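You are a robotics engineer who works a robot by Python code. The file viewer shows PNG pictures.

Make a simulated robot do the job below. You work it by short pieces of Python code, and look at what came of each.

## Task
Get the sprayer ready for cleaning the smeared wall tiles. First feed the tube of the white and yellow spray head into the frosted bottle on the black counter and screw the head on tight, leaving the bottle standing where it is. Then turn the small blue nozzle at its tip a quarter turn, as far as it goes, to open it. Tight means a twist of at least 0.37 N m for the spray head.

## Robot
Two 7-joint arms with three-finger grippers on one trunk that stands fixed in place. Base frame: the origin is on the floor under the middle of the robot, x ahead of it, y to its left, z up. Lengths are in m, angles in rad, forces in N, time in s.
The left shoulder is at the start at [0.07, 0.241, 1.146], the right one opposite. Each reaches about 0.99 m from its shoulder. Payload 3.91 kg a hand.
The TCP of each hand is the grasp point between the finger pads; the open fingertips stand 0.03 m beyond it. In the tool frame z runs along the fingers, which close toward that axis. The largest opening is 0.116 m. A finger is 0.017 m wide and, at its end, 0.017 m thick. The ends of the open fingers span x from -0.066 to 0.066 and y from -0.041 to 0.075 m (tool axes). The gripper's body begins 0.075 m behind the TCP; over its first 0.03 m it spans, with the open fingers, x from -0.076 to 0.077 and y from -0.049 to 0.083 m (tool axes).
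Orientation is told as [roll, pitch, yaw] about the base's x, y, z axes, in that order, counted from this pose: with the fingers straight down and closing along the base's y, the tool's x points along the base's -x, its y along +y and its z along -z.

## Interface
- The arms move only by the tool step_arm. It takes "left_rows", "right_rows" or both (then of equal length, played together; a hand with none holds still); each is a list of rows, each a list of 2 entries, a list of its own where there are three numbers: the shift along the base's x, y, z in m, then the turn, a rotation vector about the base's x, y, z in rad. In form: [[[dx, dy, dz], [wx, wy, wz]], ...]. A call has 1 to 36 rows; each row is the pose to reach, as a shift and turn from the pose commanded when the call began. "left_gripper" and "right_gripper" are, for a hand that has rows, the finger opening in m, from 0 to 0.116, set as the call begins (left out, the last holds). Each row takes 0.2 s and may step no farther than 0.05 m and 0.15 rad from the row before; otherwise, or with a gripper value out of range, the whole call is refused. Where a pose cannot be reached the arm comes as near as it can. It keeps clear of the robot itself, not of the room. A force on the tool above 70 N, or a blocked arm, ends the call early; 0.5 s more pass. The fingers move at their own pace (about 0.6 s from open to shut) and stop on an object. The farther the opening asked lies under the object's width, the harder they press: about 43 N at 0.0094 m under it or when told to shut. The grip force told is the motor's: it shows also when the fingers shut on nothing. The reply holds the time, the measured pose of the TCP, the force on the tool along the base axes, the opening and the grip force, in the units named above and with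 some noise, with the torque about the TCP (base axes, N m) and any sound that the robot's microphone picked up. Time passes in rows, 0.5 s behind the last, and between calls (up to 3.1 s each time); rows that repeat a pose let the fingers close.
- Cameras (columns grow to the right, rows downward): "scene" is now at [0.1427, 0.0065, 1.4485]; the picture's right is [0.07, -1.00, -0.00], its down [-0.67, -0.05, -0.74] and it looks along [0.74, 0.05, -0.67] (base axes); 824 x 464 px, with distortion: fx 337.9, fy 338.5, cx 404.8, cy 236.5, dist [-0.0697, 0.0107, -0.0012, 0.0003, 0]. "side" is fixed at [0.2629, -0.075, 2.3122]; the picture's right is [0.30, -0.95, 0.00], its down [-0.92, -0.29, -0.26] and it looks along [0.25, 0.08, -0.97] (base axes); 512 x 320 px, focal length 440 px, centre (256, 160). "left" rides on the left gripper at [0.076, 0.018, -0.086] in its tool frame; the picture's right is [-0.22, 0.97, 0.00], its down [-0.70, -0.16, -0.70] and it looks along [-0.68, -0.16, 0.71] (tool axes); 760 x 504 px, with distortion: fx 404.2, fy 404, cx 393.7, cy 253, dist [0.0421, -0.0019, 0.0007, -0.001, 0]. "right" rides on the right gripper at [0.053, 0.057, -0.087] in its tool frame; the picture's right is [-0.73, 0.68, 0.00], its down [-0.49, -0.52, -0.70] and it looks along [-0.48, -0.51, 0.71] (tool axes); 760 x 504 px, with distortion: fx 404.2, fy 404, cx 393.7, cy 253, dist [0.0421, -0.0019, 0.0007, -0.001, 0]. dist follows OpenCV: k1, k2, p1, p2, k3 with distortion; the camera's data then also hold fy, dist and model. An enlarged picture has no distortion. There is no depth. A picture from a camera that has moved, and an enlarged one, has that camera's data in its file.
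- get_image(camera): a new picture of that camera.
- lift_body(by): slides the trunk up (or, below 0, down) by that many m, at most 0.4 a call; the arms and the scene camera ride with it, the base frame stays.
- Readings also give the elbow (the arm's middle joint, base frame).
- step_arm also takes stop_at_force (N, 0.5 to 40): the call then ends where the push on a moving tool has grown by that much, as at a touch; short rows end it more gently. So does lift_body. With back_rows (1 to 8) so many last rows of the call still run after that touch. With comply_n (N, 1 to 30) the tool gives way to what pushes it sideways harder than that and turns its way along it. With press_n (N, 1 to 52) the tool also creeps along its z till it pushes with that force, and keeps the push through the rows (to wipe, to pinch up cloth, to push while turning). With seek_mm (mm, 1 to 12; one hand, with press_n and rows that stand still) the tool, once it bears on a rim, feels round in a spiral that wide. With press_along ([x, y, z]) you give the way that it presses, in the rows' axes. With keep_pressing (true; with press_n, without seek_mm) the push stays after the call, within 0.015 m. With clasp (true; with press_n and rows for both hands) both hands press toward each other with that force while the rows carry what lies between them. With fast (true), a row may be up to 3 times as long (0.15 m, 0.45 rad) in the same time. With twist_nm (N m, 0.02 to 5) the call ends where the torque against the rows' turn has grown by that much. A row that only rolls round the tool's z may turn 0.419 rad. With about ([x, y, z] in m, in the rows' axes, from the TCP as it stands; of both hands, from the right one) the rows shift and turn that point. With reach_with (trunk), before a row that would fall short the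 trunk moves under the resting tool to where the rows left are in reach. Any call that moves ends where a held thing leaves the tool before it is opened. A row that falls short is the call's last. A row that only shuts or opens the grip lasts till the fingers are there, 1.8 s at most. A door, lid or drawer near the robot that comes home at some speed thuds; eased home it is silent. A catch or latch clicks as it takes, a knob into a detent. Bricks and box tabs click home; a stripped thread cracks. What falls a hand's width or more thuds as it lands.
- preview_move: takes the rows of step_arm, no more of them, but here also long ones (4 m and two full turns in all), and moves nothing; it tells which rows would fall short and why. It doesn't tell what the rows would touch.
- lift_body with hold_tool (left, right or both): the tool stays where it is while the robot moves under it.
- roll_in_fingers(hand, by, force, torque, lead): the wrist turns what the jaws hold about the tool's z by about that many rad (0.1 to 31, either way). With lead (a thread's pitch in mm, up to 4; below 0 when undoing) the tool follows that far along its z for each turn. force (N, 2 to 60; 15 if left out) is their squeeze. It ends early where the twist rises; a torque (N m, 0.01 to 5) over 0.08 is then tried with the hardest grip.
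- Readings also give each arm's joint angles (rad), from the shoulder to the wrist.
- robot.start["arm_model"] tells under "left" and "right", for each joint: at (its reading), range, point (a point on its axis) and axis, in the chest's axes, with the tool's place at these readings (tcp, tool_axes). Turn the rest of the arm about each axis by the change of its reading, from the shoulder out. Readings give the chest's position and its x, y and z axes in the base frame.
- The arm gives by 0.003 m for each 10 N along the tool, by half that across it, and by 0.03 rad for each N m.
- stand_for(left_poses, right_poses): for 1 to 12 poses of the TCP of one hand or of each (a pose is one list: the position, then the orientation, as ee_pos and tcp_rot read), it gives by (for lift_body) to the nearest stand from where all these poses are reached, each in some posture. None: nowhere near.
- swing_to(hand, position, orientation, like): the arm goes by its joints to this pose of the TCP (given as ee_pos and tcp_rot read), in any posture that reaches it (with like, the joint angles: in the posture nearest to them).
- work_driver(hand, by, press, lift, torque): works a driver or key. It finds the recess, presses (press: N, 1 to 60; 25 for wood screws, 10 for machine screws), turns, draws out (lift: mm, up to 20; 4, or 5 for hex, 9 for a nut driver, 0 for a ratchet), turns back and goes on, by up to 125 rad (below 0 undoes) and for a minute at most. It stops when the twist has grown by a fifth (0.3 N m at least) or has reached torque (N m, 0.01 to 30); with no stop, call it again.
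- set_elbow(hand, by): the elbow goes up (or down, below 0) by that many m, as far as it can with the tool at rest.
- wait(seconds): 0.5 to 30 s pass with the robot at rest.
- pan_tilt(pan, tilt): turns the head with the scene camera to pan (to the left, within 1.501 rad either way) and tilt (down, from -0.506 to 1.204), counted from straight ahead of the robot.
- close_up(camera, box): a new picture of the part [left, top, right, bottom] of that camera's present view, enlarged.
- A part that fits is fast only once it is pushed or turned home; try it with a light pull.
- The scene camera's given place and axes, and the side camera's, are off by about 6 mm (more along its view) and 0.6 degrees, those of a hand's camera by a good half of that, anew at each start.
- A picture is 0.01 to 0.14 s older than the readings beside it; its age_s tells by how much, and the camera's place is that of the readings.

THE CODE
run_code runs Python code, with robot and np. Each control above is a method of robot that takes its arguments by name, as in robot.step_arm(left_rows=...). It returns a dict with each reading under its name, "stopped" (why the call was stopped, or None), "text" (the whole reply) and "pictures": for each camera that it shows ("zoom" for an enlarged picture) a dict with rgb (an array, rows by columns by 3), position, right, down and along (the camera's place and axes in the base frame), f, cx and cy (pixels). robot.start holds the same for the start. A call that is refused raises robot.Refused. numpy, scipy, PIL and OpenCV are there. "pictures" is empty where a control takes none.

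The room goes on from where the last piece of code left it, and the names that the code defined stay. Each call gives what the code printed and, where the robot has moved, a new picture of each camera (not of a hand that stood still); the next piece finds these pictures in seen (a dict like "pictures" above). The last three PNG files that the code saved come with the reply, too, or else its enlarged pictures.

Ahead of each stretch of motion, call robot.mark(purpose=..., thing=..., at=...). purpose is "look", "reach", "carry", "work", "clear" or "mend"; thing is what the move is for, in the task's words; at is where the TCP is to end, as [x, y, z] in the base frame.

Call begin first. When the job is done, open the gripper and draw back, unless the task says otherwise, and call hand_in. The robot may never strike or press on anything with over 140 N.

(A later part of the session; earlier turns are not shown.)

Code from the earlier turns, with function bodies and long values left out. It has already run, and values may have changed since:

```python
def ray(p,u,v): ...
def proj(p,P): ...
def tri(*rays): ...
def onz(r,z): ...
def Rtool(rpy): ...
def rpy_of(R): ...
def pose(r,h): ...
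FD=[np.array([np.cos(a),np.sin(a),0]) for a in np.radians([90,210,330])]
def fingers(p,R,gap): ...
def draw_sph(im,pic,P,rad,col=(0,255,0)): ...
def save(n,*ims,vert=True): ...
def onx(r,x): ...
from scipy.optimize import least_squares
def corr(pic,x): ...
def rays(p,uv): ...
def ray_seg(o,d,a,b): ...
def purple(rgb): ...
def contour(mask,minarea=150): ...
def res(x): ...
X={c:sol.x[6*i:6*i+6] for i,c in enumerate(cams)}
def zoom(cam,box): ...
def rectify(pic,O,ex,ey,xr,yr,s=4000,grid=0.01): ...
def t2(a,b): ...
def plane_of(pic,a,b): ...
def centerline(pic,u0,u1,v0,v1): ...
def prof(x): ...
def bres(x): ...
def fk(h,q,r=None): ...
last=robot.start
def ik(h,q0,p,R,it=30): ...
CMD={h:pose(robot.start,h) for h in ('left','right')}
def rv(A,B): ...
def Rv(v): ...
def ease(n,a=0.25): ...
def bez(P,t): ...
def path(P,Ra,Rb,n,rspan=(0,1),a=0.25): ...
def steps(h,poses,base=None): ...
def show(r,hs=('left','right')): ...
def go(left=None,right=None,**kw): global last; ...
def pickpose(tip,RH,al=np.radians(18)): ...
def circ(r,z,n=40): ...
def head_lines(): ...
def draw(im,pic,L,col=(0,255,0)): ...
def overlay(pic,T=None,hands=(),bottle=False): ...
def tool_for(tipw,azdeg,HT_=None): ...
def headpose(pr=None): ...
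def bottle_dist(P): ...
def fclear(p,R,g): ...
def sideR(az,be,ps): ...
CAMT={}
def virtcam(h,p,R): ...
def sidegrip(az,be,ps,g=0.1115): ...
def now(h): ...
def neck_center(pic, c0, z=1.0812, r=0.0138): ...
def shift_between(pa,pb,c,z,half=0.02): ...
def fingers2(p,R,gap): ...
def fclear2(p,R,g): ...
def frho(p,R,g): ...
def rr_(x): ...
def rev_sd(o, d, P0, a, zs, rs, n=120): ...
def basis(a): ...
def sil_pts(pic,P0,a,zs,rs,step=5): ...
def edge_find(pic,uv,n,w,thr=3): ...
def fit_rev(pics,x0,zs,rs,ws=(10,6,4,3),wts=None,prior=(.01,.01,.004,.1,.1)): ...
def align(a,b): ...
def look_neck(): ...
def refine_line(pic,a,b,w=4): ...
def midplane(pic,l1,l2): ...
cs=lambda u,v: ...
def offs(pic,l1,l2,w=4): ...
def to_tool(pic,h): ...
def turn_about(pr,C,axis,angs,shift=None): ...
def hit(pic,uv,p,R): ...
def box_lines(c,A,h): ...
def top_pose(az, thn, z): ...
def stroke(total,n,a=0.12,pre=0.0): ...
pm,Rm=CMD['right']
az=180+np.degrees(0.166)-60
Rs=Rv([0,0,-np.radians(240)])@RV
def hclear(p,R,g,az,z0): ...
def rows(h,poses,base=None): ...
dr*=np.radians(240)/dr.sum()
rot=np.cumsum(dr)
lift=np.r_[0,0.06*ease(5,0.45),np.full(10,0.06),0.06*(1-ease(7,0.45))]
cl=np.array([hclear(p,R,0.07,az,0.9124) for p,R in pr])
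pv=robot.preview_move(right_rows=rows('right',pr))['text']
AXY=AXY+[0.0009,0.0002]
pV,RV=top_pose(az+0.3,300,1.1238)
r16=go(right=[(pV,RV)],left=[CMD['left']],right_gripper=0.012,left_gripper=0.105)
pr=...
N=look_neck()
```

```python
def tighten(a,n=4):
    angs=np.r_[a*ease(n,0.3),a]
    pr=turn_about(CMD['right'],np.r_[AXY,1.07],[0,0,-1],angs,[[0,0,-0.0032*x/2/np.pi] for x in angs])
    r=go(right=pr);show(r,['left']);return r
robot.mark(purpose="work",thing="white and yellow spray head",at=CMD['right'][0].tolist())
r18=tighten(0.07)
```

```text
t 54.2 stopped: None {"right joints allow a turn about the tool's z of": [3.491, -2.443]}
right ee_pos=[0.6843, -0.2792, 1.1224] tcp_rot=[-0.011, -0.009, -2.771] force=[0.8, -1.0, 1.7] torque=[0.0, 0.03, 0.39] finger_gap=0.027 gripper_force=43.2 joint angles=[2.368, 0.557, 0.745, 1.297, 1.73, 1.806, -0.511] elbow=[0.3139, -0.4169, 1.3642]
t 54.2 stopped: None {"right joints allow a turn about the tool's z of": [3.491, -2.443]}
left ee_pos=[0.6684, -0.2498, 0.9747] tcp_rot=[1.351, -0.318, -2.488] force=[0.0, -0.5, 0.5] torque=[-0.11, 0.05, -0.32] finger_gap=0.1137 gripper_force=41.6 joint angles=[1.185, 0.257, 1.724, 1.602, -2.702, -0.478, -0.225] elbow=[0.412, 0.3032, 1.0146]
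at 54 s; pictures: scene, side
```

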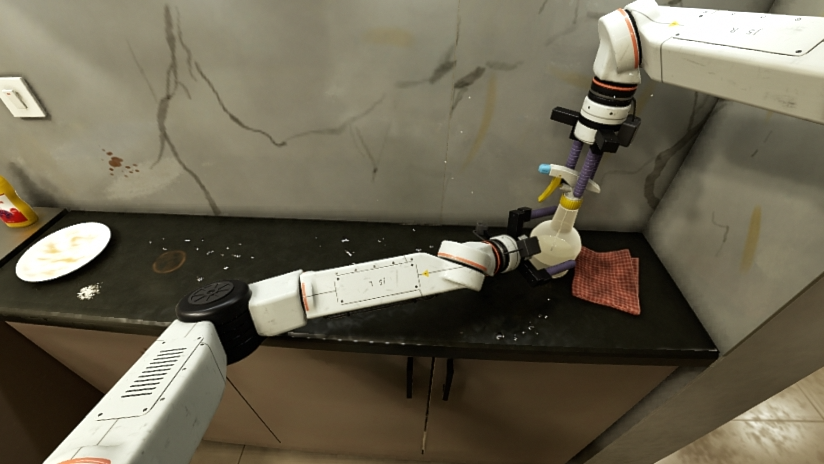

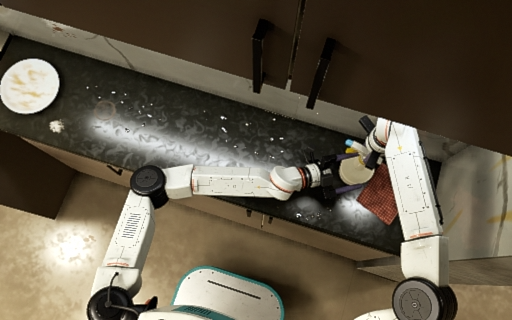

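```python
r19=tighten(0.06)
```

```text
t 55.2 stopped: None {"right joints allow a turn about the tool's z of": [3.491, -2.443]}
right ee_pos=[0.6843, -0.2791, 1.1224] tcp_rot=[-0.009, -0.011, -2.827] force=[-0.3, -1.8, 3.1] torque=[-0.11, 0.11, 0.42] finger_gap=0.027 gripper_force=42.5 joint angles=[2.368, 0.555, 0.745, 1.295, 1.731, 1.806, -0.457] elbow=[0.3134, -0.4192, 1.3656]
t 55.2 stopped: None {"right joints allow a turn about the tool's z of": [3.491, -2.443]}
left ee_pos=[0.6684, -0.2496, 0.9747] tcp_rot=[1.351, -0.318, -2.49] force=[0.8, -0.3, 2.0] torque=[-0.13, -0.02, -0.39] finger_gap=0.1137 gripper_force=41.7 joint angles=[1.185, 0.257, 1.723, 1.6, -2.702, -0.475, -0.225] elbow=[0.412, 0.3032, 1.0146]
at 55 s; pictures: scene, right, side
```

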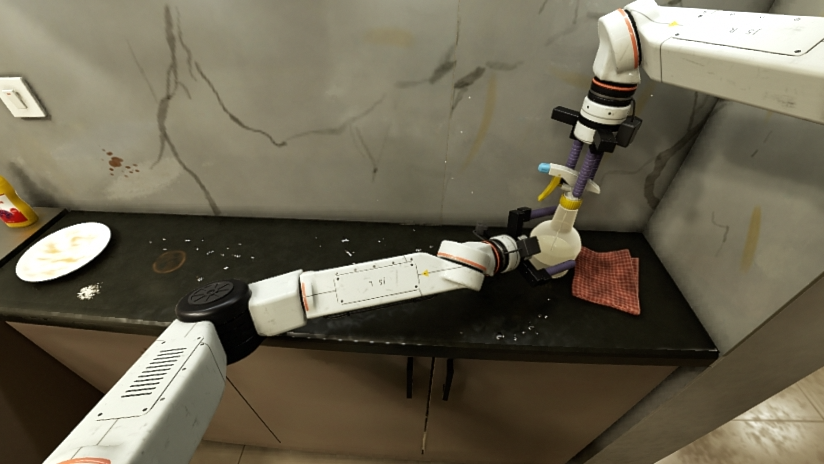

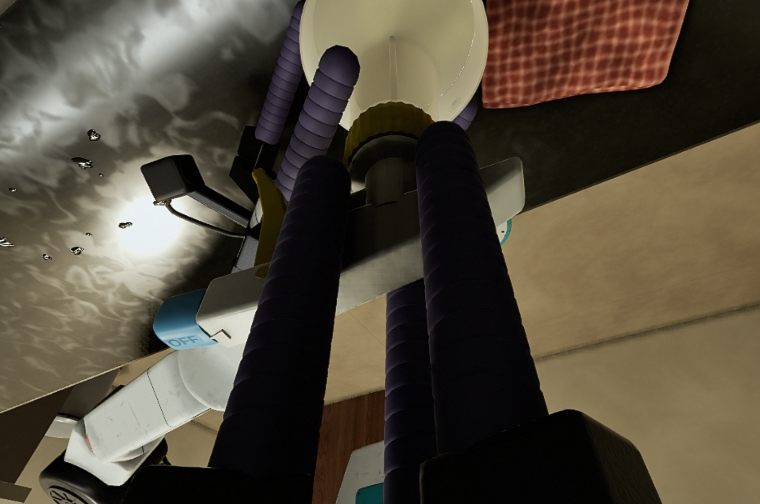

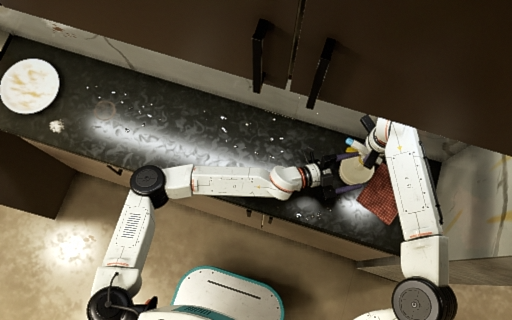

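```python
r20=tighten(0.10)
N=look_neck();save('a.png',*[n['rgb'] for n in N[:3]])
```

```text
t 56.3 stopped: None {"right joints allow a turn about the tool's z of": [3.665, -2.618]}
right ee_pos=[0.6827, -0.2793, 1.1229] tcp_rot=[-0.012, -0.008, -2.916] force=[-0.3, 0.8, 0.7] torque=[0.03, 0.07, 0.6] finger_gap=0.027 gripper_force=42.7 joint angles=[2.372, 0.56, 0.744, 1.3, 1.735, 1.801, -0.363] elbow=[0.3136, -0.4191, 1.3605]
t 56.3 stopped: None {"right joints allow a turn about the tool's z of": [3.665, -2.618]}
left ee_pos=[0.6682, -0.2498, 0.9748] tcp_rot=[1.353, -0.316, -2.492] force=[1.0, 0.0, 0.8] torque=[-0.05, 0.08, -0.56] finger_gap=0.1137 gripper_force=41.4 joint angles=[1.19, 0.258, 1.717, 1.599, -2.697, -0.469, -0.23] elbow=[0.4114, 0.3053, 1.0144]
at 56 s; pictures: scene, right, side, a.png
```

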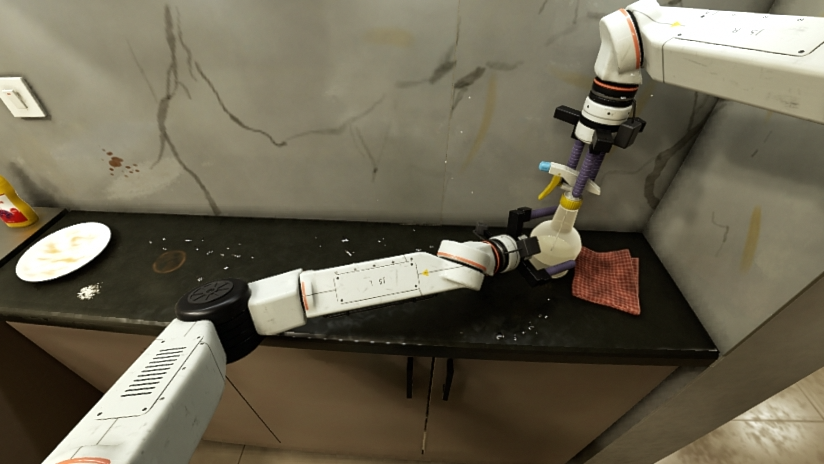

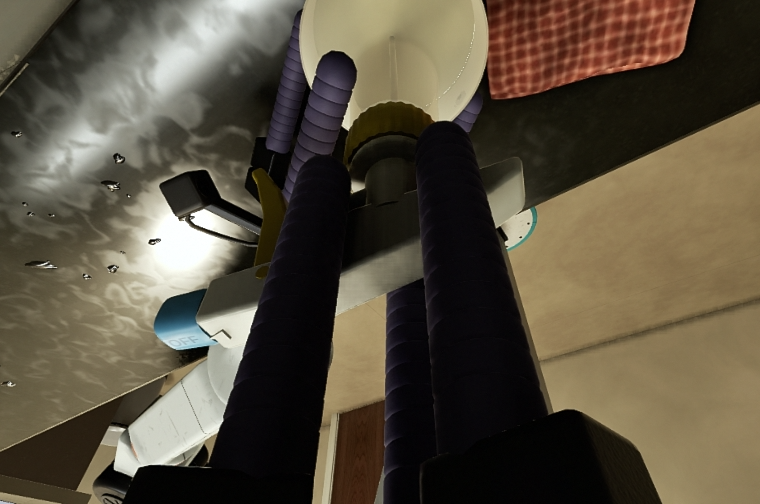

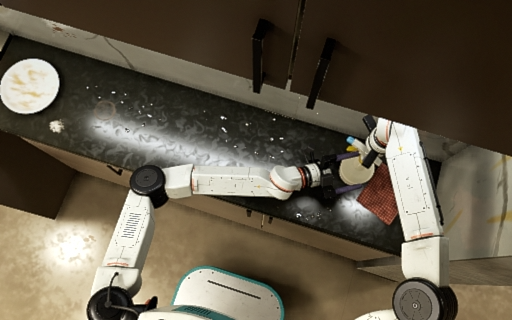

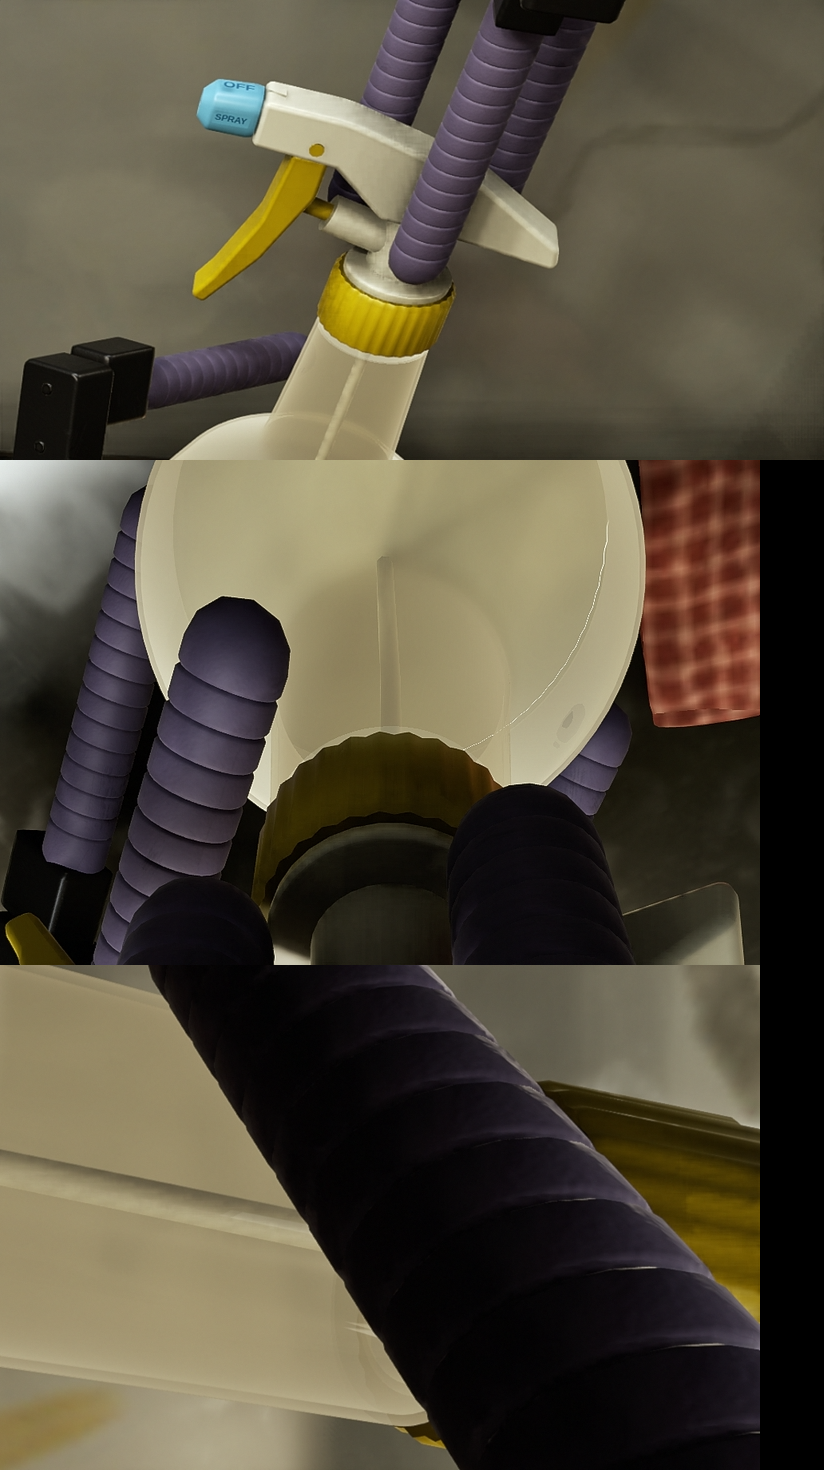

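```python
PH=88.0;Z0=0.9116
def nozzle_frame(ph,xy=None,z0=None):
    return np.r_[AXY if xy is None else xy,(Z0 if z0 is None else z0)+0.224],np.array([np.cos(np.radians(ph)),np.sin(np.radians(ph)),0])
NO,ND=nozzle_frame(PH)
RN=sideR(PH-180,0,-60);pN=NO+0.087*ND+[0,0,0.001];preN=pN+0.035*ND
l0,QL0=CMD['left'];n=18
pl_=[(l0,QL0)]+path([l0,l0-0.13*QL0[:,2],preN+0.07*ND+[-0.03,0,-0.02],preN],QL0,RN,n,rspan=(0.17,1.0),a=0.3)
pm,Rm=CMD['right'];pW,RW=top_pose(PH,300,1.1229)
pr=[(pm,Rm)]*6+path([pm,pW],Rm,RW,8,a=0.45);pr+=[pr[-1]]*(n+1-len(pr))
TRG=np.vstack([np.linspace((0.04,0,0.215),(0.041,0,0.195),5),np.linspace((0.041,0,0.195),(0.057,0,0.156),12),np.linspace((0.03,0,0.224),(0.070,0,0.224),10)])
def hand_pts(h,p,R):
    A=CAMT[h][1];L=np.vstack(box_lines(CAMT[h][0]-A[:,2]*0.012,A,np.array([0.012,0.012,0.011])))
    rails=np.array([d*0.083+np.cross(d,[0,0,1])*s+[0,0,z] for d in FD for s in (-.011,.011) for z in (-0.08,-0.108)])
    return np.vstack([L,rails])@R.T+p
q=last['left_joint angles']
for (p,R),(p2,R2) in zip(pl_,pr):
    ph=np.degrees(rpy_of(R2)[2])-120;T=TRG@Rv([0,0,np.radians(ph)]).T+np.r_[AXY,Z0]
    Fp=np.vstack([np.linspace(a,b+(b-a)*0.5,40) for a,b in fingers(p,R,0.116)]);q,e=ik('left',q,p,R)
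    print(p,'bottle',frho(p,R,0.116),'trig',(np.linalg.norm(Fp[:,None]-T,axis=2).min()-0.0155).round(3),'maxx',hand_pts('left',p,R)[:,0].max().round(3),'minz',min(hand_pts('left',p,R)[:,2].min(),Fp[:,2].min()-.0085).round(3),q[4:])
print(steps('left',pl_))
tw=turn_about((pN,RN),NO,ND,np.radians([25,50,75,100]))
print([hand_pts('left',*x)[:,0].max().round(3) for x in tw])
print(robot.preview_move(left_rows=rows('left',pl_+[(pN,RN)]+tw),right_rows=rows('right',pr+[pr[-1]]*5))['text'])
```

```text
[ 0.6699 -0.2488  0.974 ] bottle [0.0225 0.0473 0.0484] trig 0.016 maxx 0.701 minz 0.912 [-2.7184 -0.4946 -0.2173]
[ 0.6677 -0.2456  0.9749] bottle [0.0226 0.048  0.0497] trig 0.016 maxx 0.698 minz 0.913 [-2.7174 -0.5002 -0.2151]
[ 0.6617 -0.2364  0.9777] bottle [0.024  0.0512 0.0547] trig 0.015 maxx 0.693 minz 0.916 [-2.7133 -0.5149 -0.2093]
[ 0.6537 -0.2225  0.983 ] bottle [0.0323 0.0581 0.065 ] trig 0.013 maxx 0.685 minz 0.921 [-2.7033 -0.5339 -0.2017]
[ 0.6457 -0.2058  0.9911] bottle [0.0471 0.0685 0.08  ] trig 0.009 maxx 0.677 minz 0.93 [-2.6849 -0.5516 -0.1948]
[ 0.6395 -0.1883  1.002 ] bottle [0.0645 0.0826 0.0943] trig 0.014 maxx 0.675 minz 0.939 [-2.6119 -0.502  -0.2049]
[ 0.6359 -0.1721  1.0148] bottle [0.0808 0.097  0.1068] trig 0.026 maxx 0.678 minz 0.949 [-2.504  -0.4038 -0.2323]
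[ 0.6348 -0.158   1.0286] bottle [0.0948 0.1092 0.1173] trig 0.038 maxx 0.683 minz 0.96 [-2.3847 -0.2831 -0.2702]
[ 0.6358 -0.1462  1.0431] bottle [0.1064 0.1192 0.1256] trig 0.049 maxx 0.69 minz 0.973 [-2.2575 -0.1271 -0.3129]
[ 0.6388 -0.1369  1.0579] bottle [0.1156 0.1268 0.1314] trig 0.047 maxx 0.699 minz 0.986 [-2.1623  0.0807 -0.3214]
[ 0.6433 -0.1301  1.0725] bottle [0.1223 0.1319 0.1346] trig 0.048 maxx 0.708 minz 0.999 [-2.1678  0.2963 -0.2462]
[ 0.6489 -0.1262  1.0867] bottle [0.1265 0.1345 0.1351] trig 0.05 maxx 0.718 minz 1.012 [-2.2349  0.465  -0.1356]
[ 0.6553 -0.1253  1.1   ] bottle [0.1282 0.1345 0.1328] trig 0.054 maxx 0.728 minz 1.025 [-2.3016  0.6059 -0.0382]
[ 0.6623 -0.1276  1.1121] bottle [0.1271 0.1319 0.1275] trig 0.056 maxx 0.737 minz 1.036 [-2.3583  0.7309  0.0435]
[ 0.6691 -0.1329  1.1221] bottle [0.1236 0.1267 0.1195] trig 0.057 maxx 0.746 minz 1.044 [-2.4033  0.8406  0.1108]
[ 0.6749 -0.1403  1.1293] bottle [0.1184 0.1199 0.1099] trig 0.047 maxx 0.754 minz 1.049 [-2.436   0.9298  0.163 ]
[ 0.6793 -0.1479  1.1337] bottle [0.113  0.1132 0.1006] trig 0.037 maxx 0.759 minz 1.052 [-2.4574  0.9953  0.2002]
[ 0.6819 -0.1537  1.136 ] bottle [0.1091 0.1081 0.094 ] trig 0.03 maxx 0.762 minz 1.053 [-2.4694  1.0351  0.2225]
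[ 0.6828 -0.1558  1.1366] bottle [0.1076 0.1063 0.0916] trig 0.028 maxx 0.764 minz 1.054 [-2.4731  1.0483  0.2299]
(np.float64(0.02151812690601976), np.float64(0.07947384313508474))
[np.float64(0.769), np.float64(0.768), np.float64(0.753), np.float64(0.748)]
every row is in reach
at 56 s; pictures: scene, side
```

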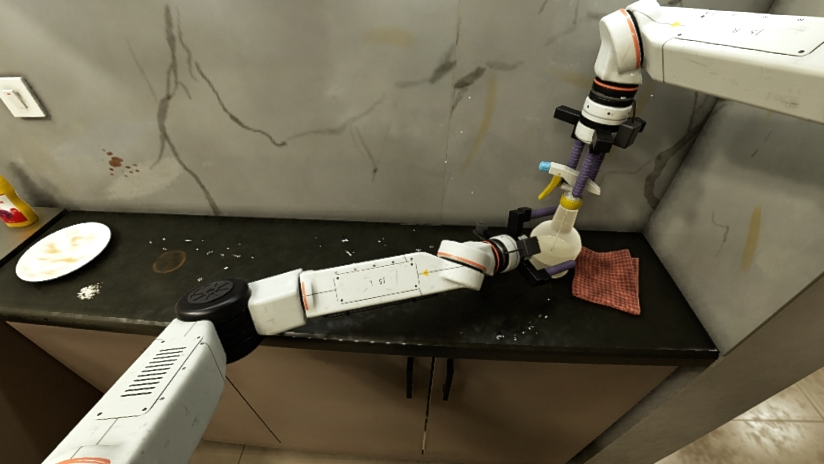

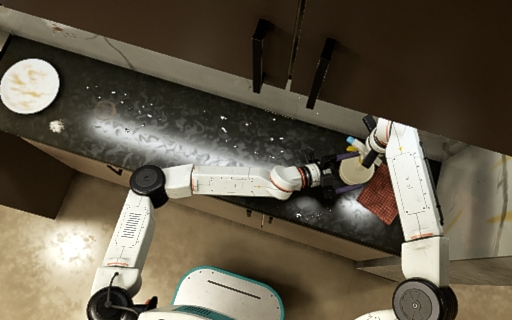

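```python
PH=87.0;NO,ND=nozzle_frame(PH)
RN=sideR(PH-180,0,-60);pN=NO+0.087*ND+[0,0,0.001];preN=pN+0.035*ND
n=16
pl_=[(l0,QL0)]*2+path([l0,l0-0.135*QL0[:,2]+[0,0,-0.018],preN+0.06*ND+[-0.03,0,-0.03],preN],QL0,RN,n,rspan=(0.17,1.0),a=0.3)
pW,RW=top_pose(PH,300,1.1229)
pr=[(pm,Rm)]*7+path([pm,pW],Rm,RW,7,a=0.45);pr+=[pr[-1]]*(n+2-len(pr))
pv=robot.preview_move(left_rows=rows('left',pl_),right_rows=rows('right',pr))['text'];print(pv)
if pv.startswith('every'):
    robot.mark(purpose="reach",thing="small blue nozzle",at=pN.tolist())
    r21=go(left=pl_,right=pr,left_gripper=0.116);print(preN,rpy_of(RN),pW,rpy_of(RW))
    TH=(np.r_[AXY,Z0],Rv([0,0,np.radians(PH)]))
    K1=zoom('scene',[480,135,618,213]);K2=corr(robot.get_image(camera='left')['pictures']['left'],X['left']);K3=zoom('side',[305,125,385,175]);K4=zoom('right',[110,140,540,425])
    save('a.png',overlay(K1,TH,['left']),overlay(K2,TH),overlay(K3,TH,['left']),overlay(K4,TH))
```

```text
every row is in reach
t 60.8 stopped: None {"left joints allow a turn about the tool's z of": [3.491, -3.142], "right joints allow a turn about the tool's z of": [3.665, -2.269]}
left ee_pos=[0.6829, -0.156, 1.1383] tcp_rot=[1.575, -1.048, 3.082] force=[-0.2, 0.2, 0.2] torque=[0.03, -0.02, -0.01] finger_gap=0.1158 gripper_force=0.0 joint angles=[1.997, 0.248, 0.86, 1.307, -2.487, 1.073, 0.232] elbow=[0.4116, 0.3091, 1.2772]
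right ee_pos=[0.6827, -0.2781, 1.1237] tcp_rot=[-0.001, 0.0, -2.663] force=[0.7, -0.9, -0.3] torque=[0.01, -0.07, -0.02] finger_gap=0.027 gripper_force=42.6 joint angles=[2.372, 0.565, 0.756, 1.316, 1.717, 1.794, -0.597] elbow=[0.3119, -0.418, 1.3637]
[ 0.6849 -0.1559  1.1366] [ 1.5708 -1.0472  3.0892] [ 0.6838 -0.278   1.1229] [ 0.      0.     -2.6704]
at 61 s; pictures: scene, right, left, side, a.png
```

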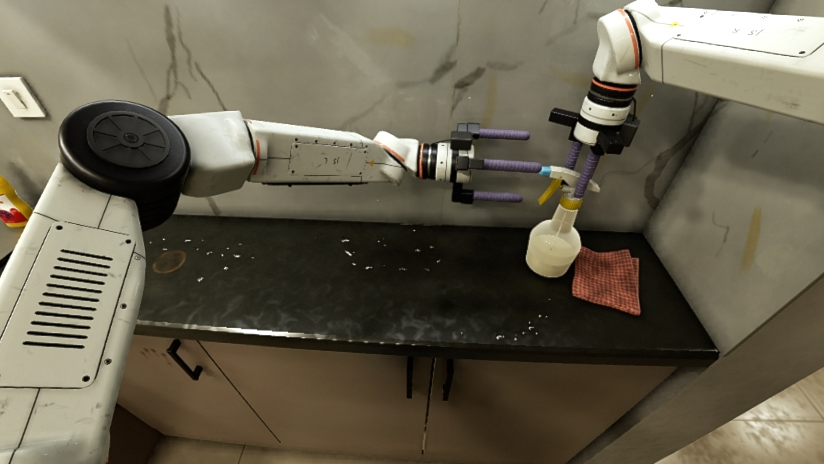

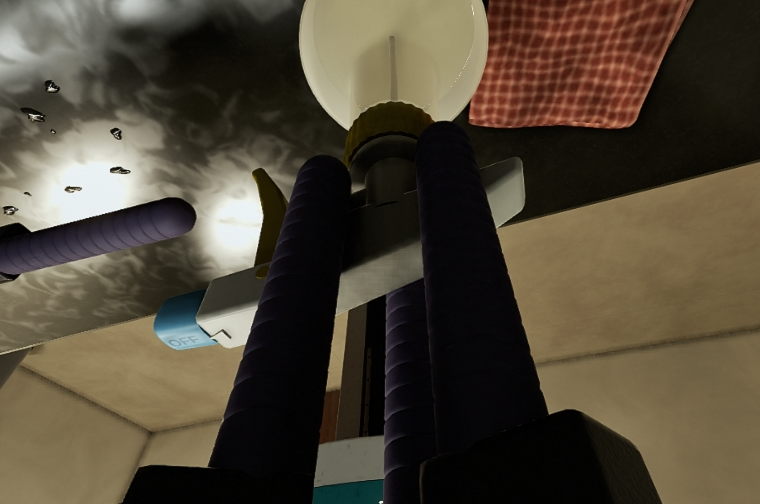

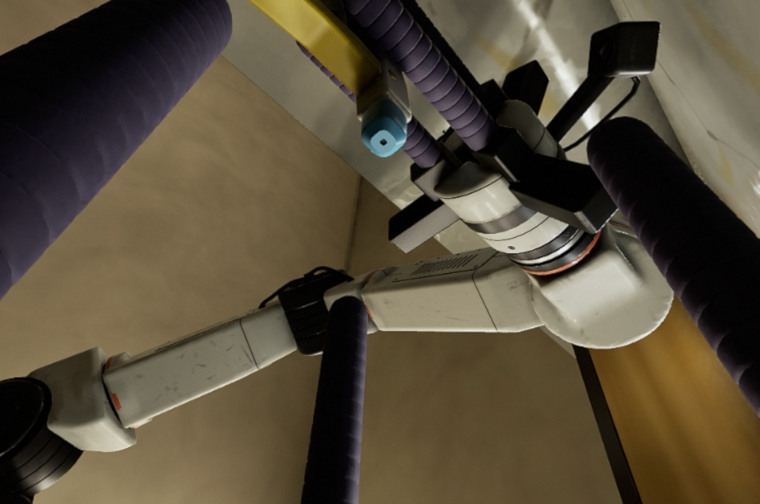

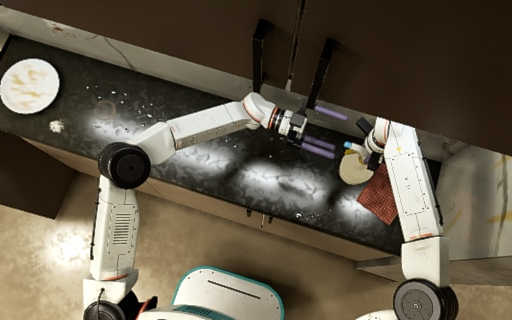

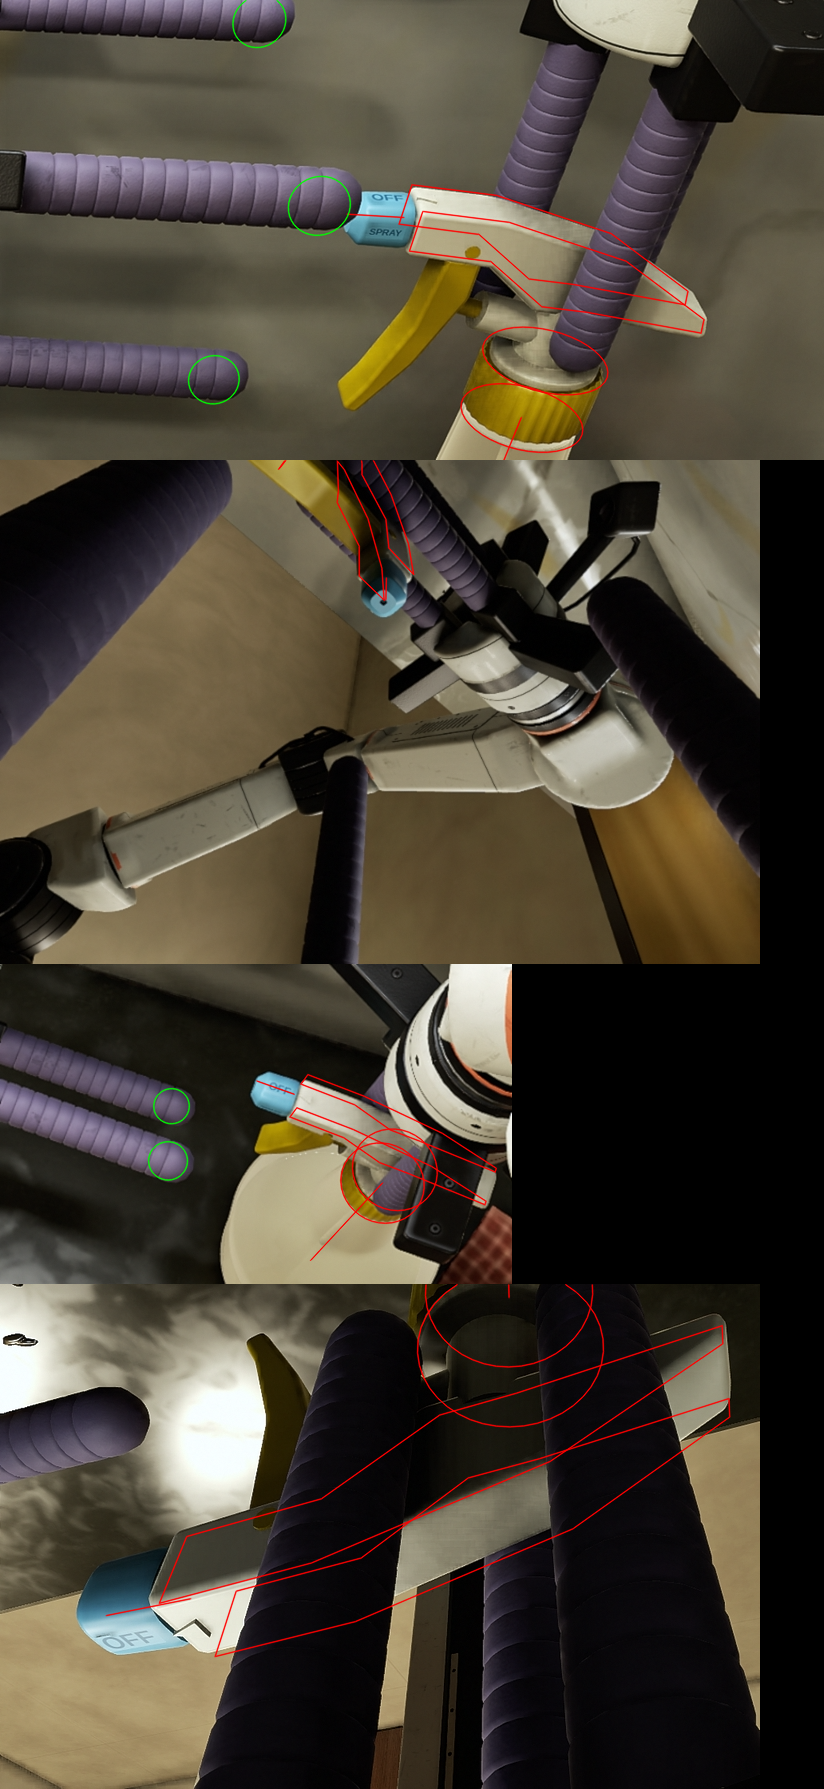

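```python
K5=zoom('left',[320,90,446,174])
def fit_hand(h,pics,sel):
    p,R=CMD[h];g=last[h+'_finger_gap'];D=[]
    for pic,fs in zip(pics,sel):
        pts=contour(purple(pic['rgb']))[::2];o,d=rays(pic,pts);F=fingers(p,R,g)
        Ds=[ray_seg(o,d,a,b) for a,b in F];k=np.argmin([x[0] for x in Ds],axis=0)
        ok=(np.choose(k,[x[0] for x in Ds])<0.013)&(np.choose(k,[x[1] for x in Ds])<0.06)&np.isin(k,fs);D.append((o,d[ok],k[ok]))
    def f(x):
        F=fingers(p+x[:3],R,g);return np.concatenate([(ray_seg(o,d[k==j],*F[j])[0]-x[3])/0.0004 for o,d,k in D for j in range(3) if (k==j).any()])
    s=least_squares(f,[0,0,0,0.008],loss='cauchy',x_scale=0.001);return s.x,np.median(np.abs(s.fun)),[len(d[1]) for d in D]
fh=fit_hand('left',[K1,K3],[(0,1,2),(1,2)]);print(fh)
pa=midplane(K1,((368,191),(402,192)),((362,243),(400,246)));pb=midplane(K3,((272,1073-964),(297,1081-964)),((260,1108-964),(284,1116-964)))
Pn=np.linalg.solve(np.array([pa[1],pb[1],ND]),[pa[0]@pa[1],pb[0]@pb[1],(NO+0.064*ND)@ND]);print('nozzle axis offset',Pn-(NO+0.064*ND))
g=K5['rgb'].astype(float).sum(2);sub=g[280:350,345:415];yy,xx=np.nonzero(sub<sub.min()+0.35*(np.median(sub)-sub.min()));hole=(345+xx.mean(),280+yy.mean());print(hole)
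o,d=ray(to_tool(K5,'left'),*hole)
for z in (0.043,0.045,0.047): print(z,RN@(o+d*(z-o[2])/d[2]-[0,0,z]))
save('a.png',K5['rgb'],rectify(K3,NO,ND,np.cross([0,0,1],ND),(0.03,0.12),(-0.03,0.04),8000),rectify(K1,NO,ND,np.cross(ND,(NO-K1['position'])*[1,0,1])/np.linalg.norm((NO-K1['position'])*[1,0,1]),(0.03,0.12),(-0.02,0.02),8000))
```

```text
(array([-0.0027, -0.0001,  0.0044,  0.0078]), np.float64(0.5225410673240986), [699, 324])
nozzle axis offset [-0.0027  0.0001  0.0005]
(np.float64(382.39590075512405), np.float64(315.1197411003236))
0.043 [ 0.0003 -0.     -0.0055]
0.045 [-0.0005  0.     -0.0047]
0.047 [-0.0013  0.0001 -0.0039]
at 61 s; pictures: a.png
```

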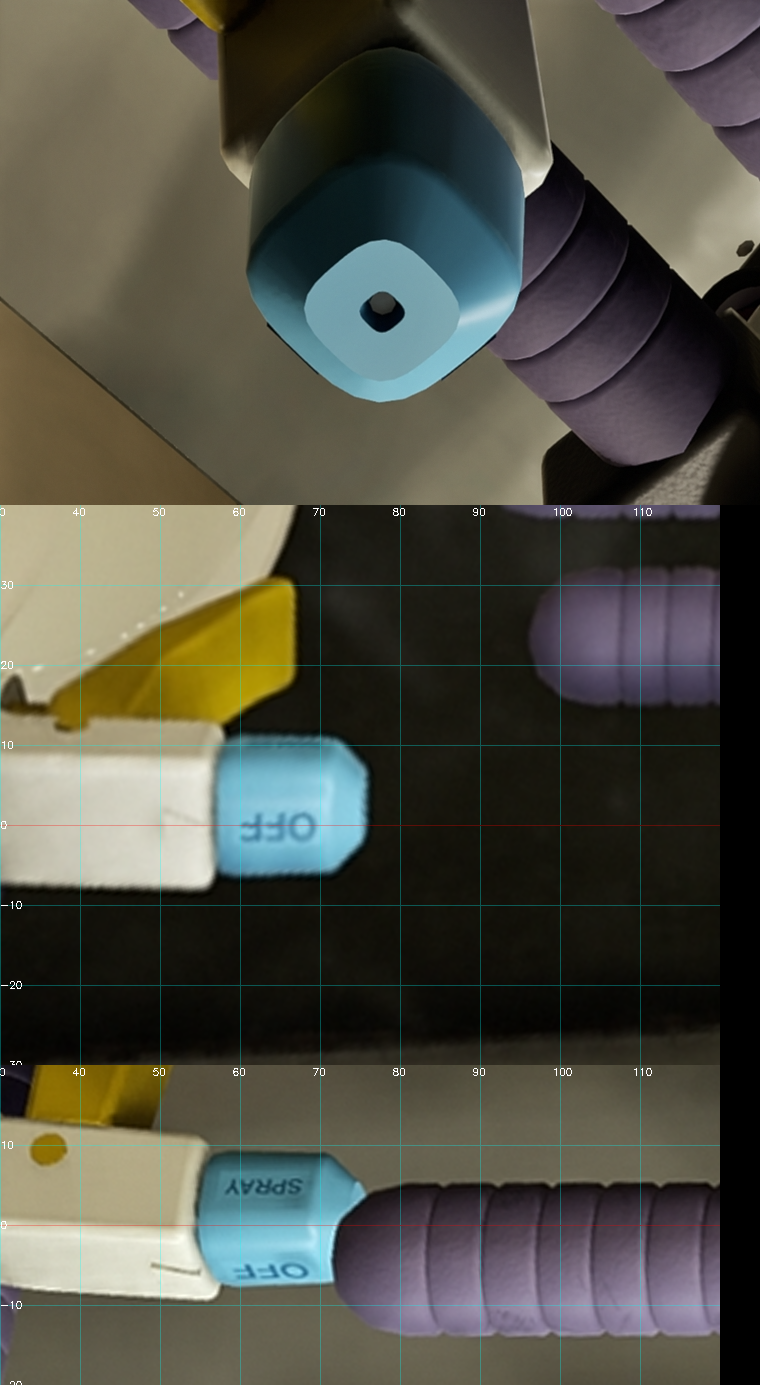

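```python
pN2=pN+[-0.0004,0,-0.0037]
r22=go(left=path([preN,(preN+pN)/2+[-0.0004,0,-0.0037],pN2],RN,RN,6,a=0.45),left_gripper=0.030)
print(pN2)
K1=zoom('scene',[480,135,618,213]);K3=zoom('side',[305,125,385,175]);K4=zoom('right',[60,220,330,400]);K5=zoom('left',[270,90,510,250])
fh=fit_hand('left',[K1,K3],[(0,2),(0,1)]);print(fh)
save('a.png',K1['rgb'],K5['rgb'],K4['rgb'],rectify(K3,NO,ND,np.cross([0,0,1],ND),(0.03,0.12),(-0.035,0.04),6000))
```

```text
t 62.3 stopped: None {"left joints allow a turn about the tool's z of": [3.491, -2.967]}
left ee_pos=[0.6819, -0.1918, 1.1316] tcp_rot=[1.585, -1.052, 3.073] force=[0.0, -0.4, 0.6] torque=[-0.02, 0.01, 0.03] finger_gap=0.0298 gripper_force=0.0 joint angles=[1.965, 0.182, 0.89, 1.26, -2.459, 1.035, 0.239] elbow=[0.4178, 0.2854, 1.2678]
[ 0.6827 -0.1908  1.1329]
(array([-0.0024, -0.001 ,  0.0023,  0.0078]), np.float64(0.488108855866043), [473, 253])
at 62 s; pictures: scene, left, side, a.png
```

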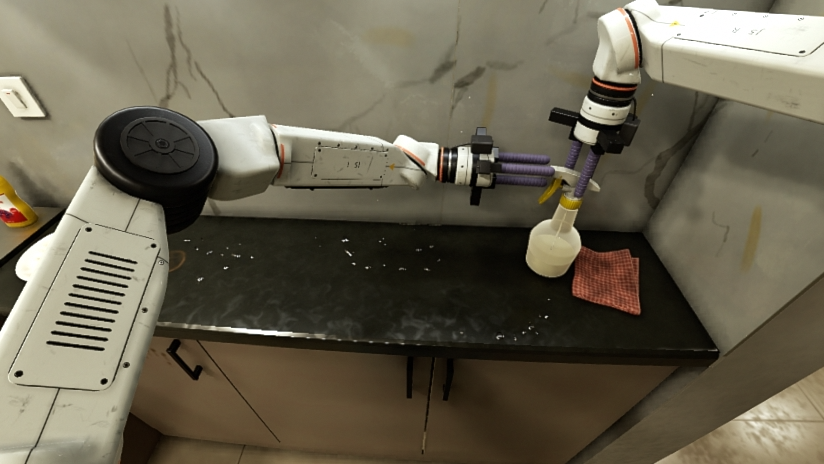

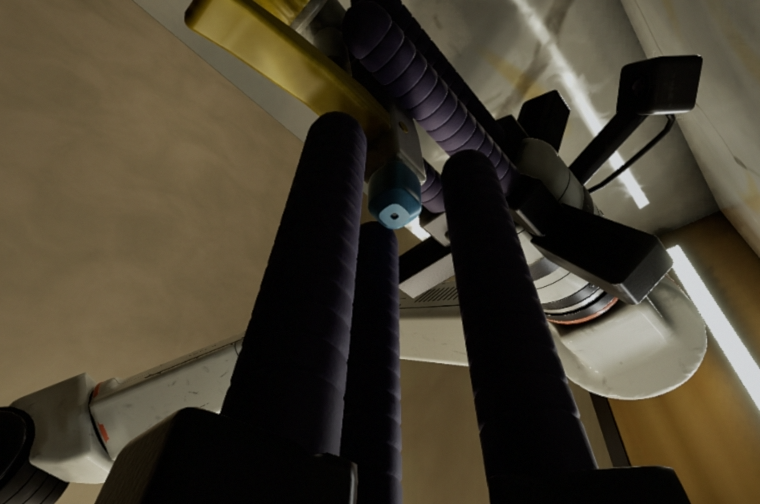

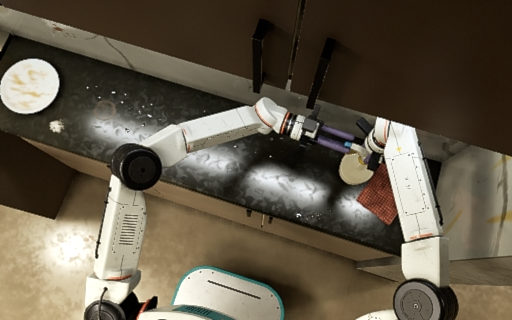

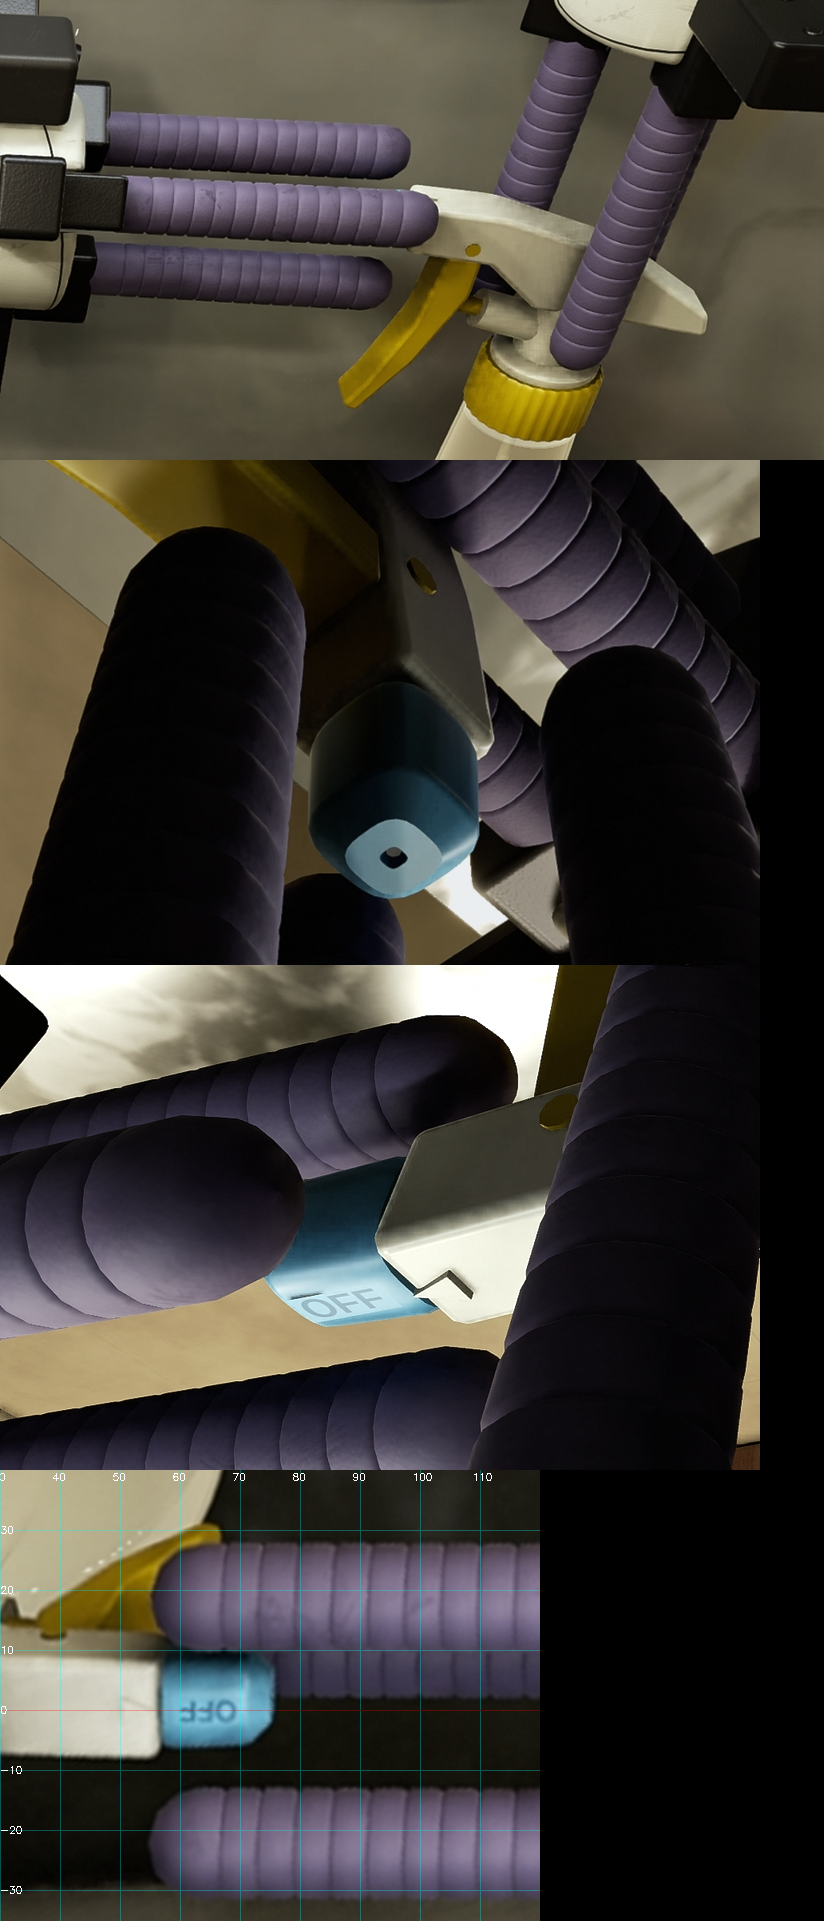

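```python
o,d=ray(to_tool(K5,'left'),394,397)
for z in (0.009,0.010,0.011): print(z,RN@(o+d*(z-o[2])/d[2]-[0,0,z]))
pN3=pN2+[0,0.0004,0.0013]
r23=go(left=[(pN3,RN)],left_gripper=0.0125);show(r23,['right'])
K1=zoom('scene',[480,135,618,213]);K4=zoom('right',[60,220,330,400]);K5=zoom('left',[270,90,510,250])
save('a.png',K1['rgb'],K5['rgb'],K4['rgb'])
```

```text
0.009 [-0.0006  0.      0.001 ]
0.01 [-0.0011  0.0001  0.0016]
0.011 [-0.0017  0.0001  0.0021]
t 63.1 stopped: None {"left joints allow a turn about the tool's z of": [3.491, -2.967]}
left ee_pos=[0.6817, -0.1924, 1.1329] tcp_rot=[1.578, -1.043, 3.078] force=[-0.9, -1.2, 0.1] torque=[0.04, 0.03, -0.02] finger_gap=0.0146 gripper_force=8.5 joint angles=[1.969, 0.182, 0.89, 1.26, -2.461, 1.033, 0.237] elbow=[0.4176, 0.2832, 1.2736]
t 63.1 stopped: None {"left joints allow a turn about the tool's z of": [3.491, -2.967]}
right ee_pos=[0.6828, -0.278, 1.1237] tcp_rot=[-0.003, -0.001, -2.663] force=[1.3, 0.8, -0.4] torque=[0.06, -0.01, -0.04] finger_gap=0.027 gripper_force=42.5 joint angles=[2.374, 0.564, 0.756, 1.312, 1.719, 1.796, -0.599] elbow=[0.3119, -0.4214, 1.3619]
at 63 s; pictures: scene, left, side, a.png
```

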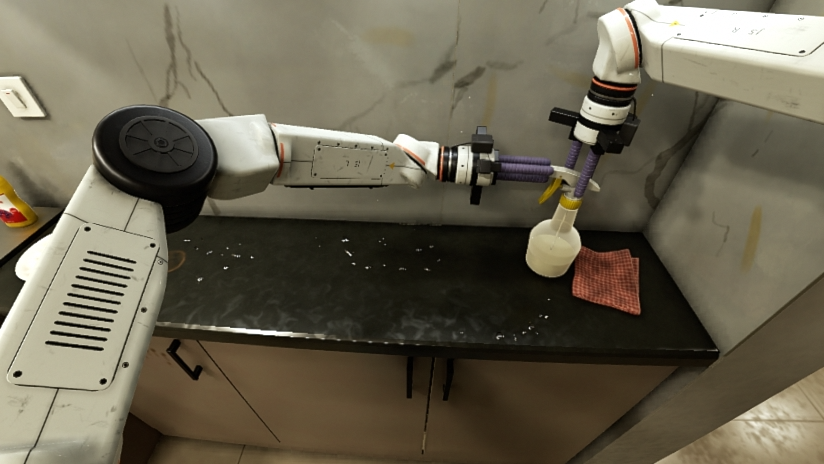

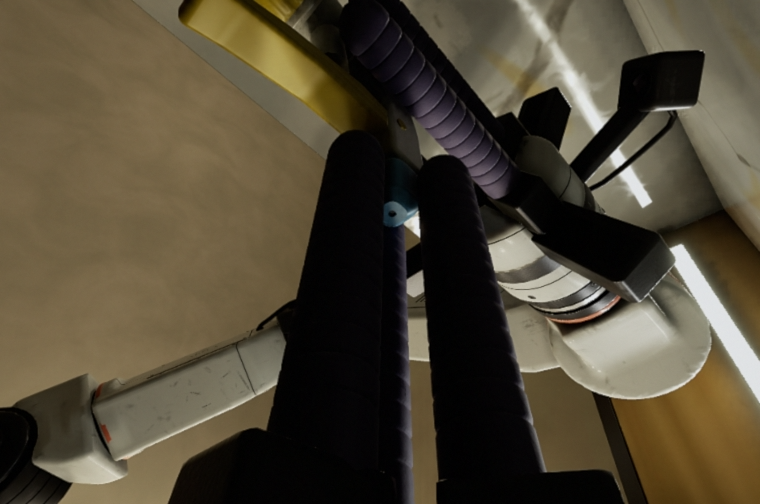

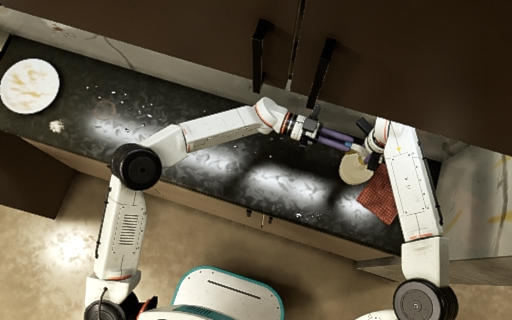

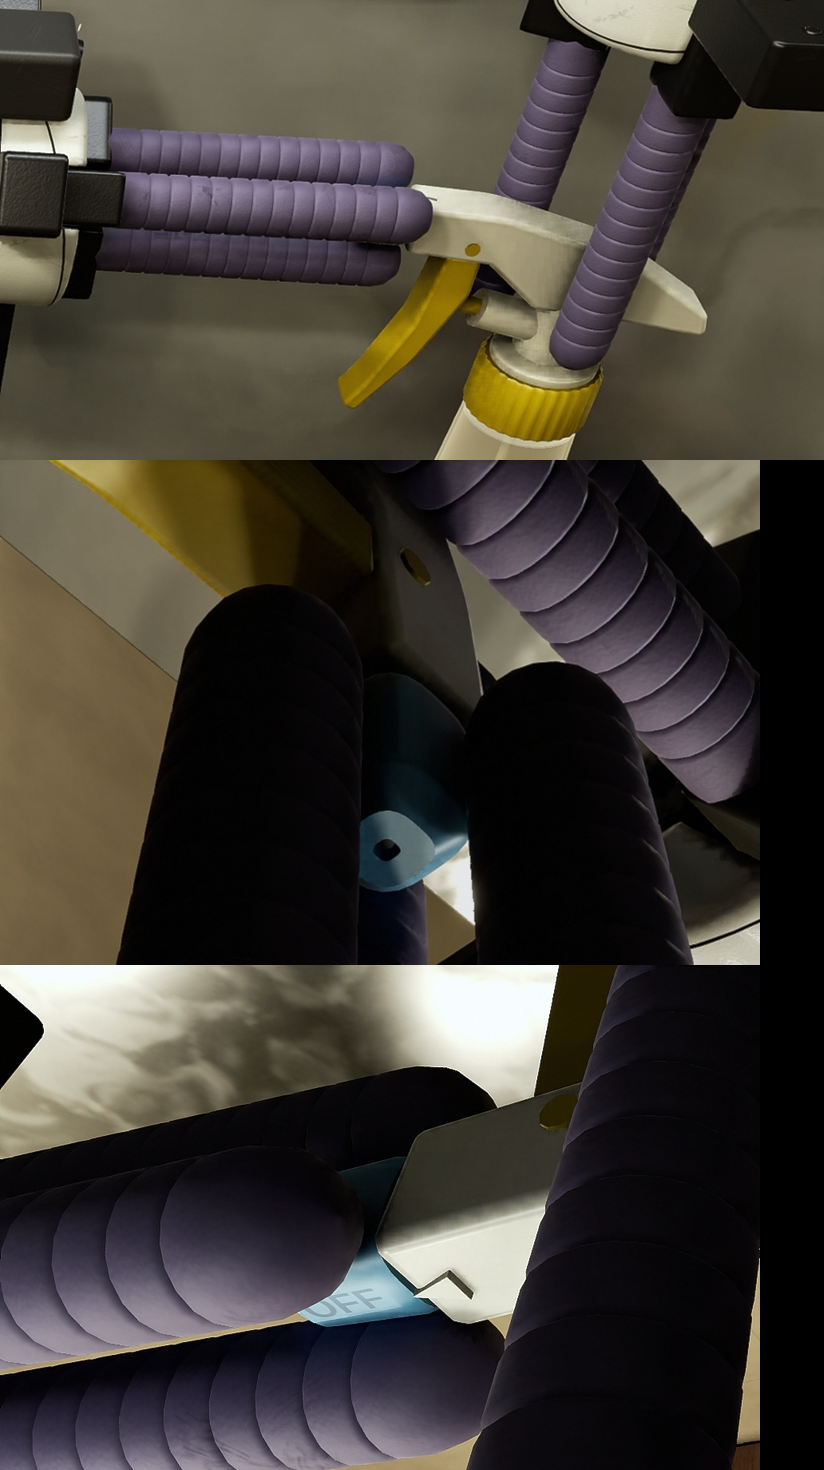

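```python
angs=np.radians(np.r_[0,0,np.cumsum([3,7,10,11,11,11,11,9,7,4,2.5,2,1.5,1.5,1.5,1.5,1.5,1.5])]);print(np.degrees(angs[-1]))
pl_=turn_about(CMD['left'],CMD['left'][0],-RN[:,2],angs)
robot.mark(purpose="work",thing="small blue nozzle",at=pN3.tolist())
r24=go(left=pl_,left_gripper=0.0075,twist_nm=0.15);show(r24,['right'])
print('turned',np.degrees(rv(pose(r24,'left')[1],pose(r23,'left')[1])@ND),'twist',np.array(r24['left_torque'])@ND)
K1=zoom('scene',[480,135,618,213]);K4=zoom('right',[60,220,330,400]);K5=zoom('left',[270,90,510,250]);K3=zoom('side',[315,125,385,169])
save('a.png',K1['rgb'],K5['rgb'],K4['rgb'],K3['rgb'])
```

```text
97.5
t 67.7 stopped: stopped in row 18 (left hand): the torque grew by the amount asked; the commanded pose is now the measured one {"left joints allow a turn about the tool's z of": [5.061, -1.396], 'stopped in row 18 (left hand)': 'the torque grew by the amount asked; the commanded pose is now the measured one'}
left ee_pos=[0.6822, -0.1924, 1.1343] tcp_rot=[-1.569, -0.509, -0.05] force=[-0.8, 0.0, -0.6] torque=[0.06, 0.0, 0.07] finger_gap=0.0144 gripper_force=28.4 joint angles=[2.117, 0.028, 0.597, 1.267, -2.176, 1.241, 1.655] elbow=[0.401, 0.2324, 1.3161]
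t 67.7 stopped: stopped in row 18 (left hand): the torque grew by the amount asked; the commanded pose is now the measured one {"left joints allow a turn about the tool's z of": [5.061, -1.396], 'stopped in row 18 (left hand)': 'the torque grew by the amount asked; the commanded pose is now the measured one'}
right ee_pos=[0.6824, -0.2777, 1.1235] tcp_rot=[-0.013, -0.003, -2.668] force=[0.0, 0.5, -0.7] torque=[0.16, -0.01, -0.06] finger_gap=0.027 gripper_force=42.6 joint angles=[2.372, 0.565, 0.757, 1.307, 1.724, 1.803, -0.604] elbow=[0.3116, -0.4232, 1.3599]
turned 91.07616063259795 twist 0.0031401573745766377
at 68 s; pictures: scene, left, side, a.png
```

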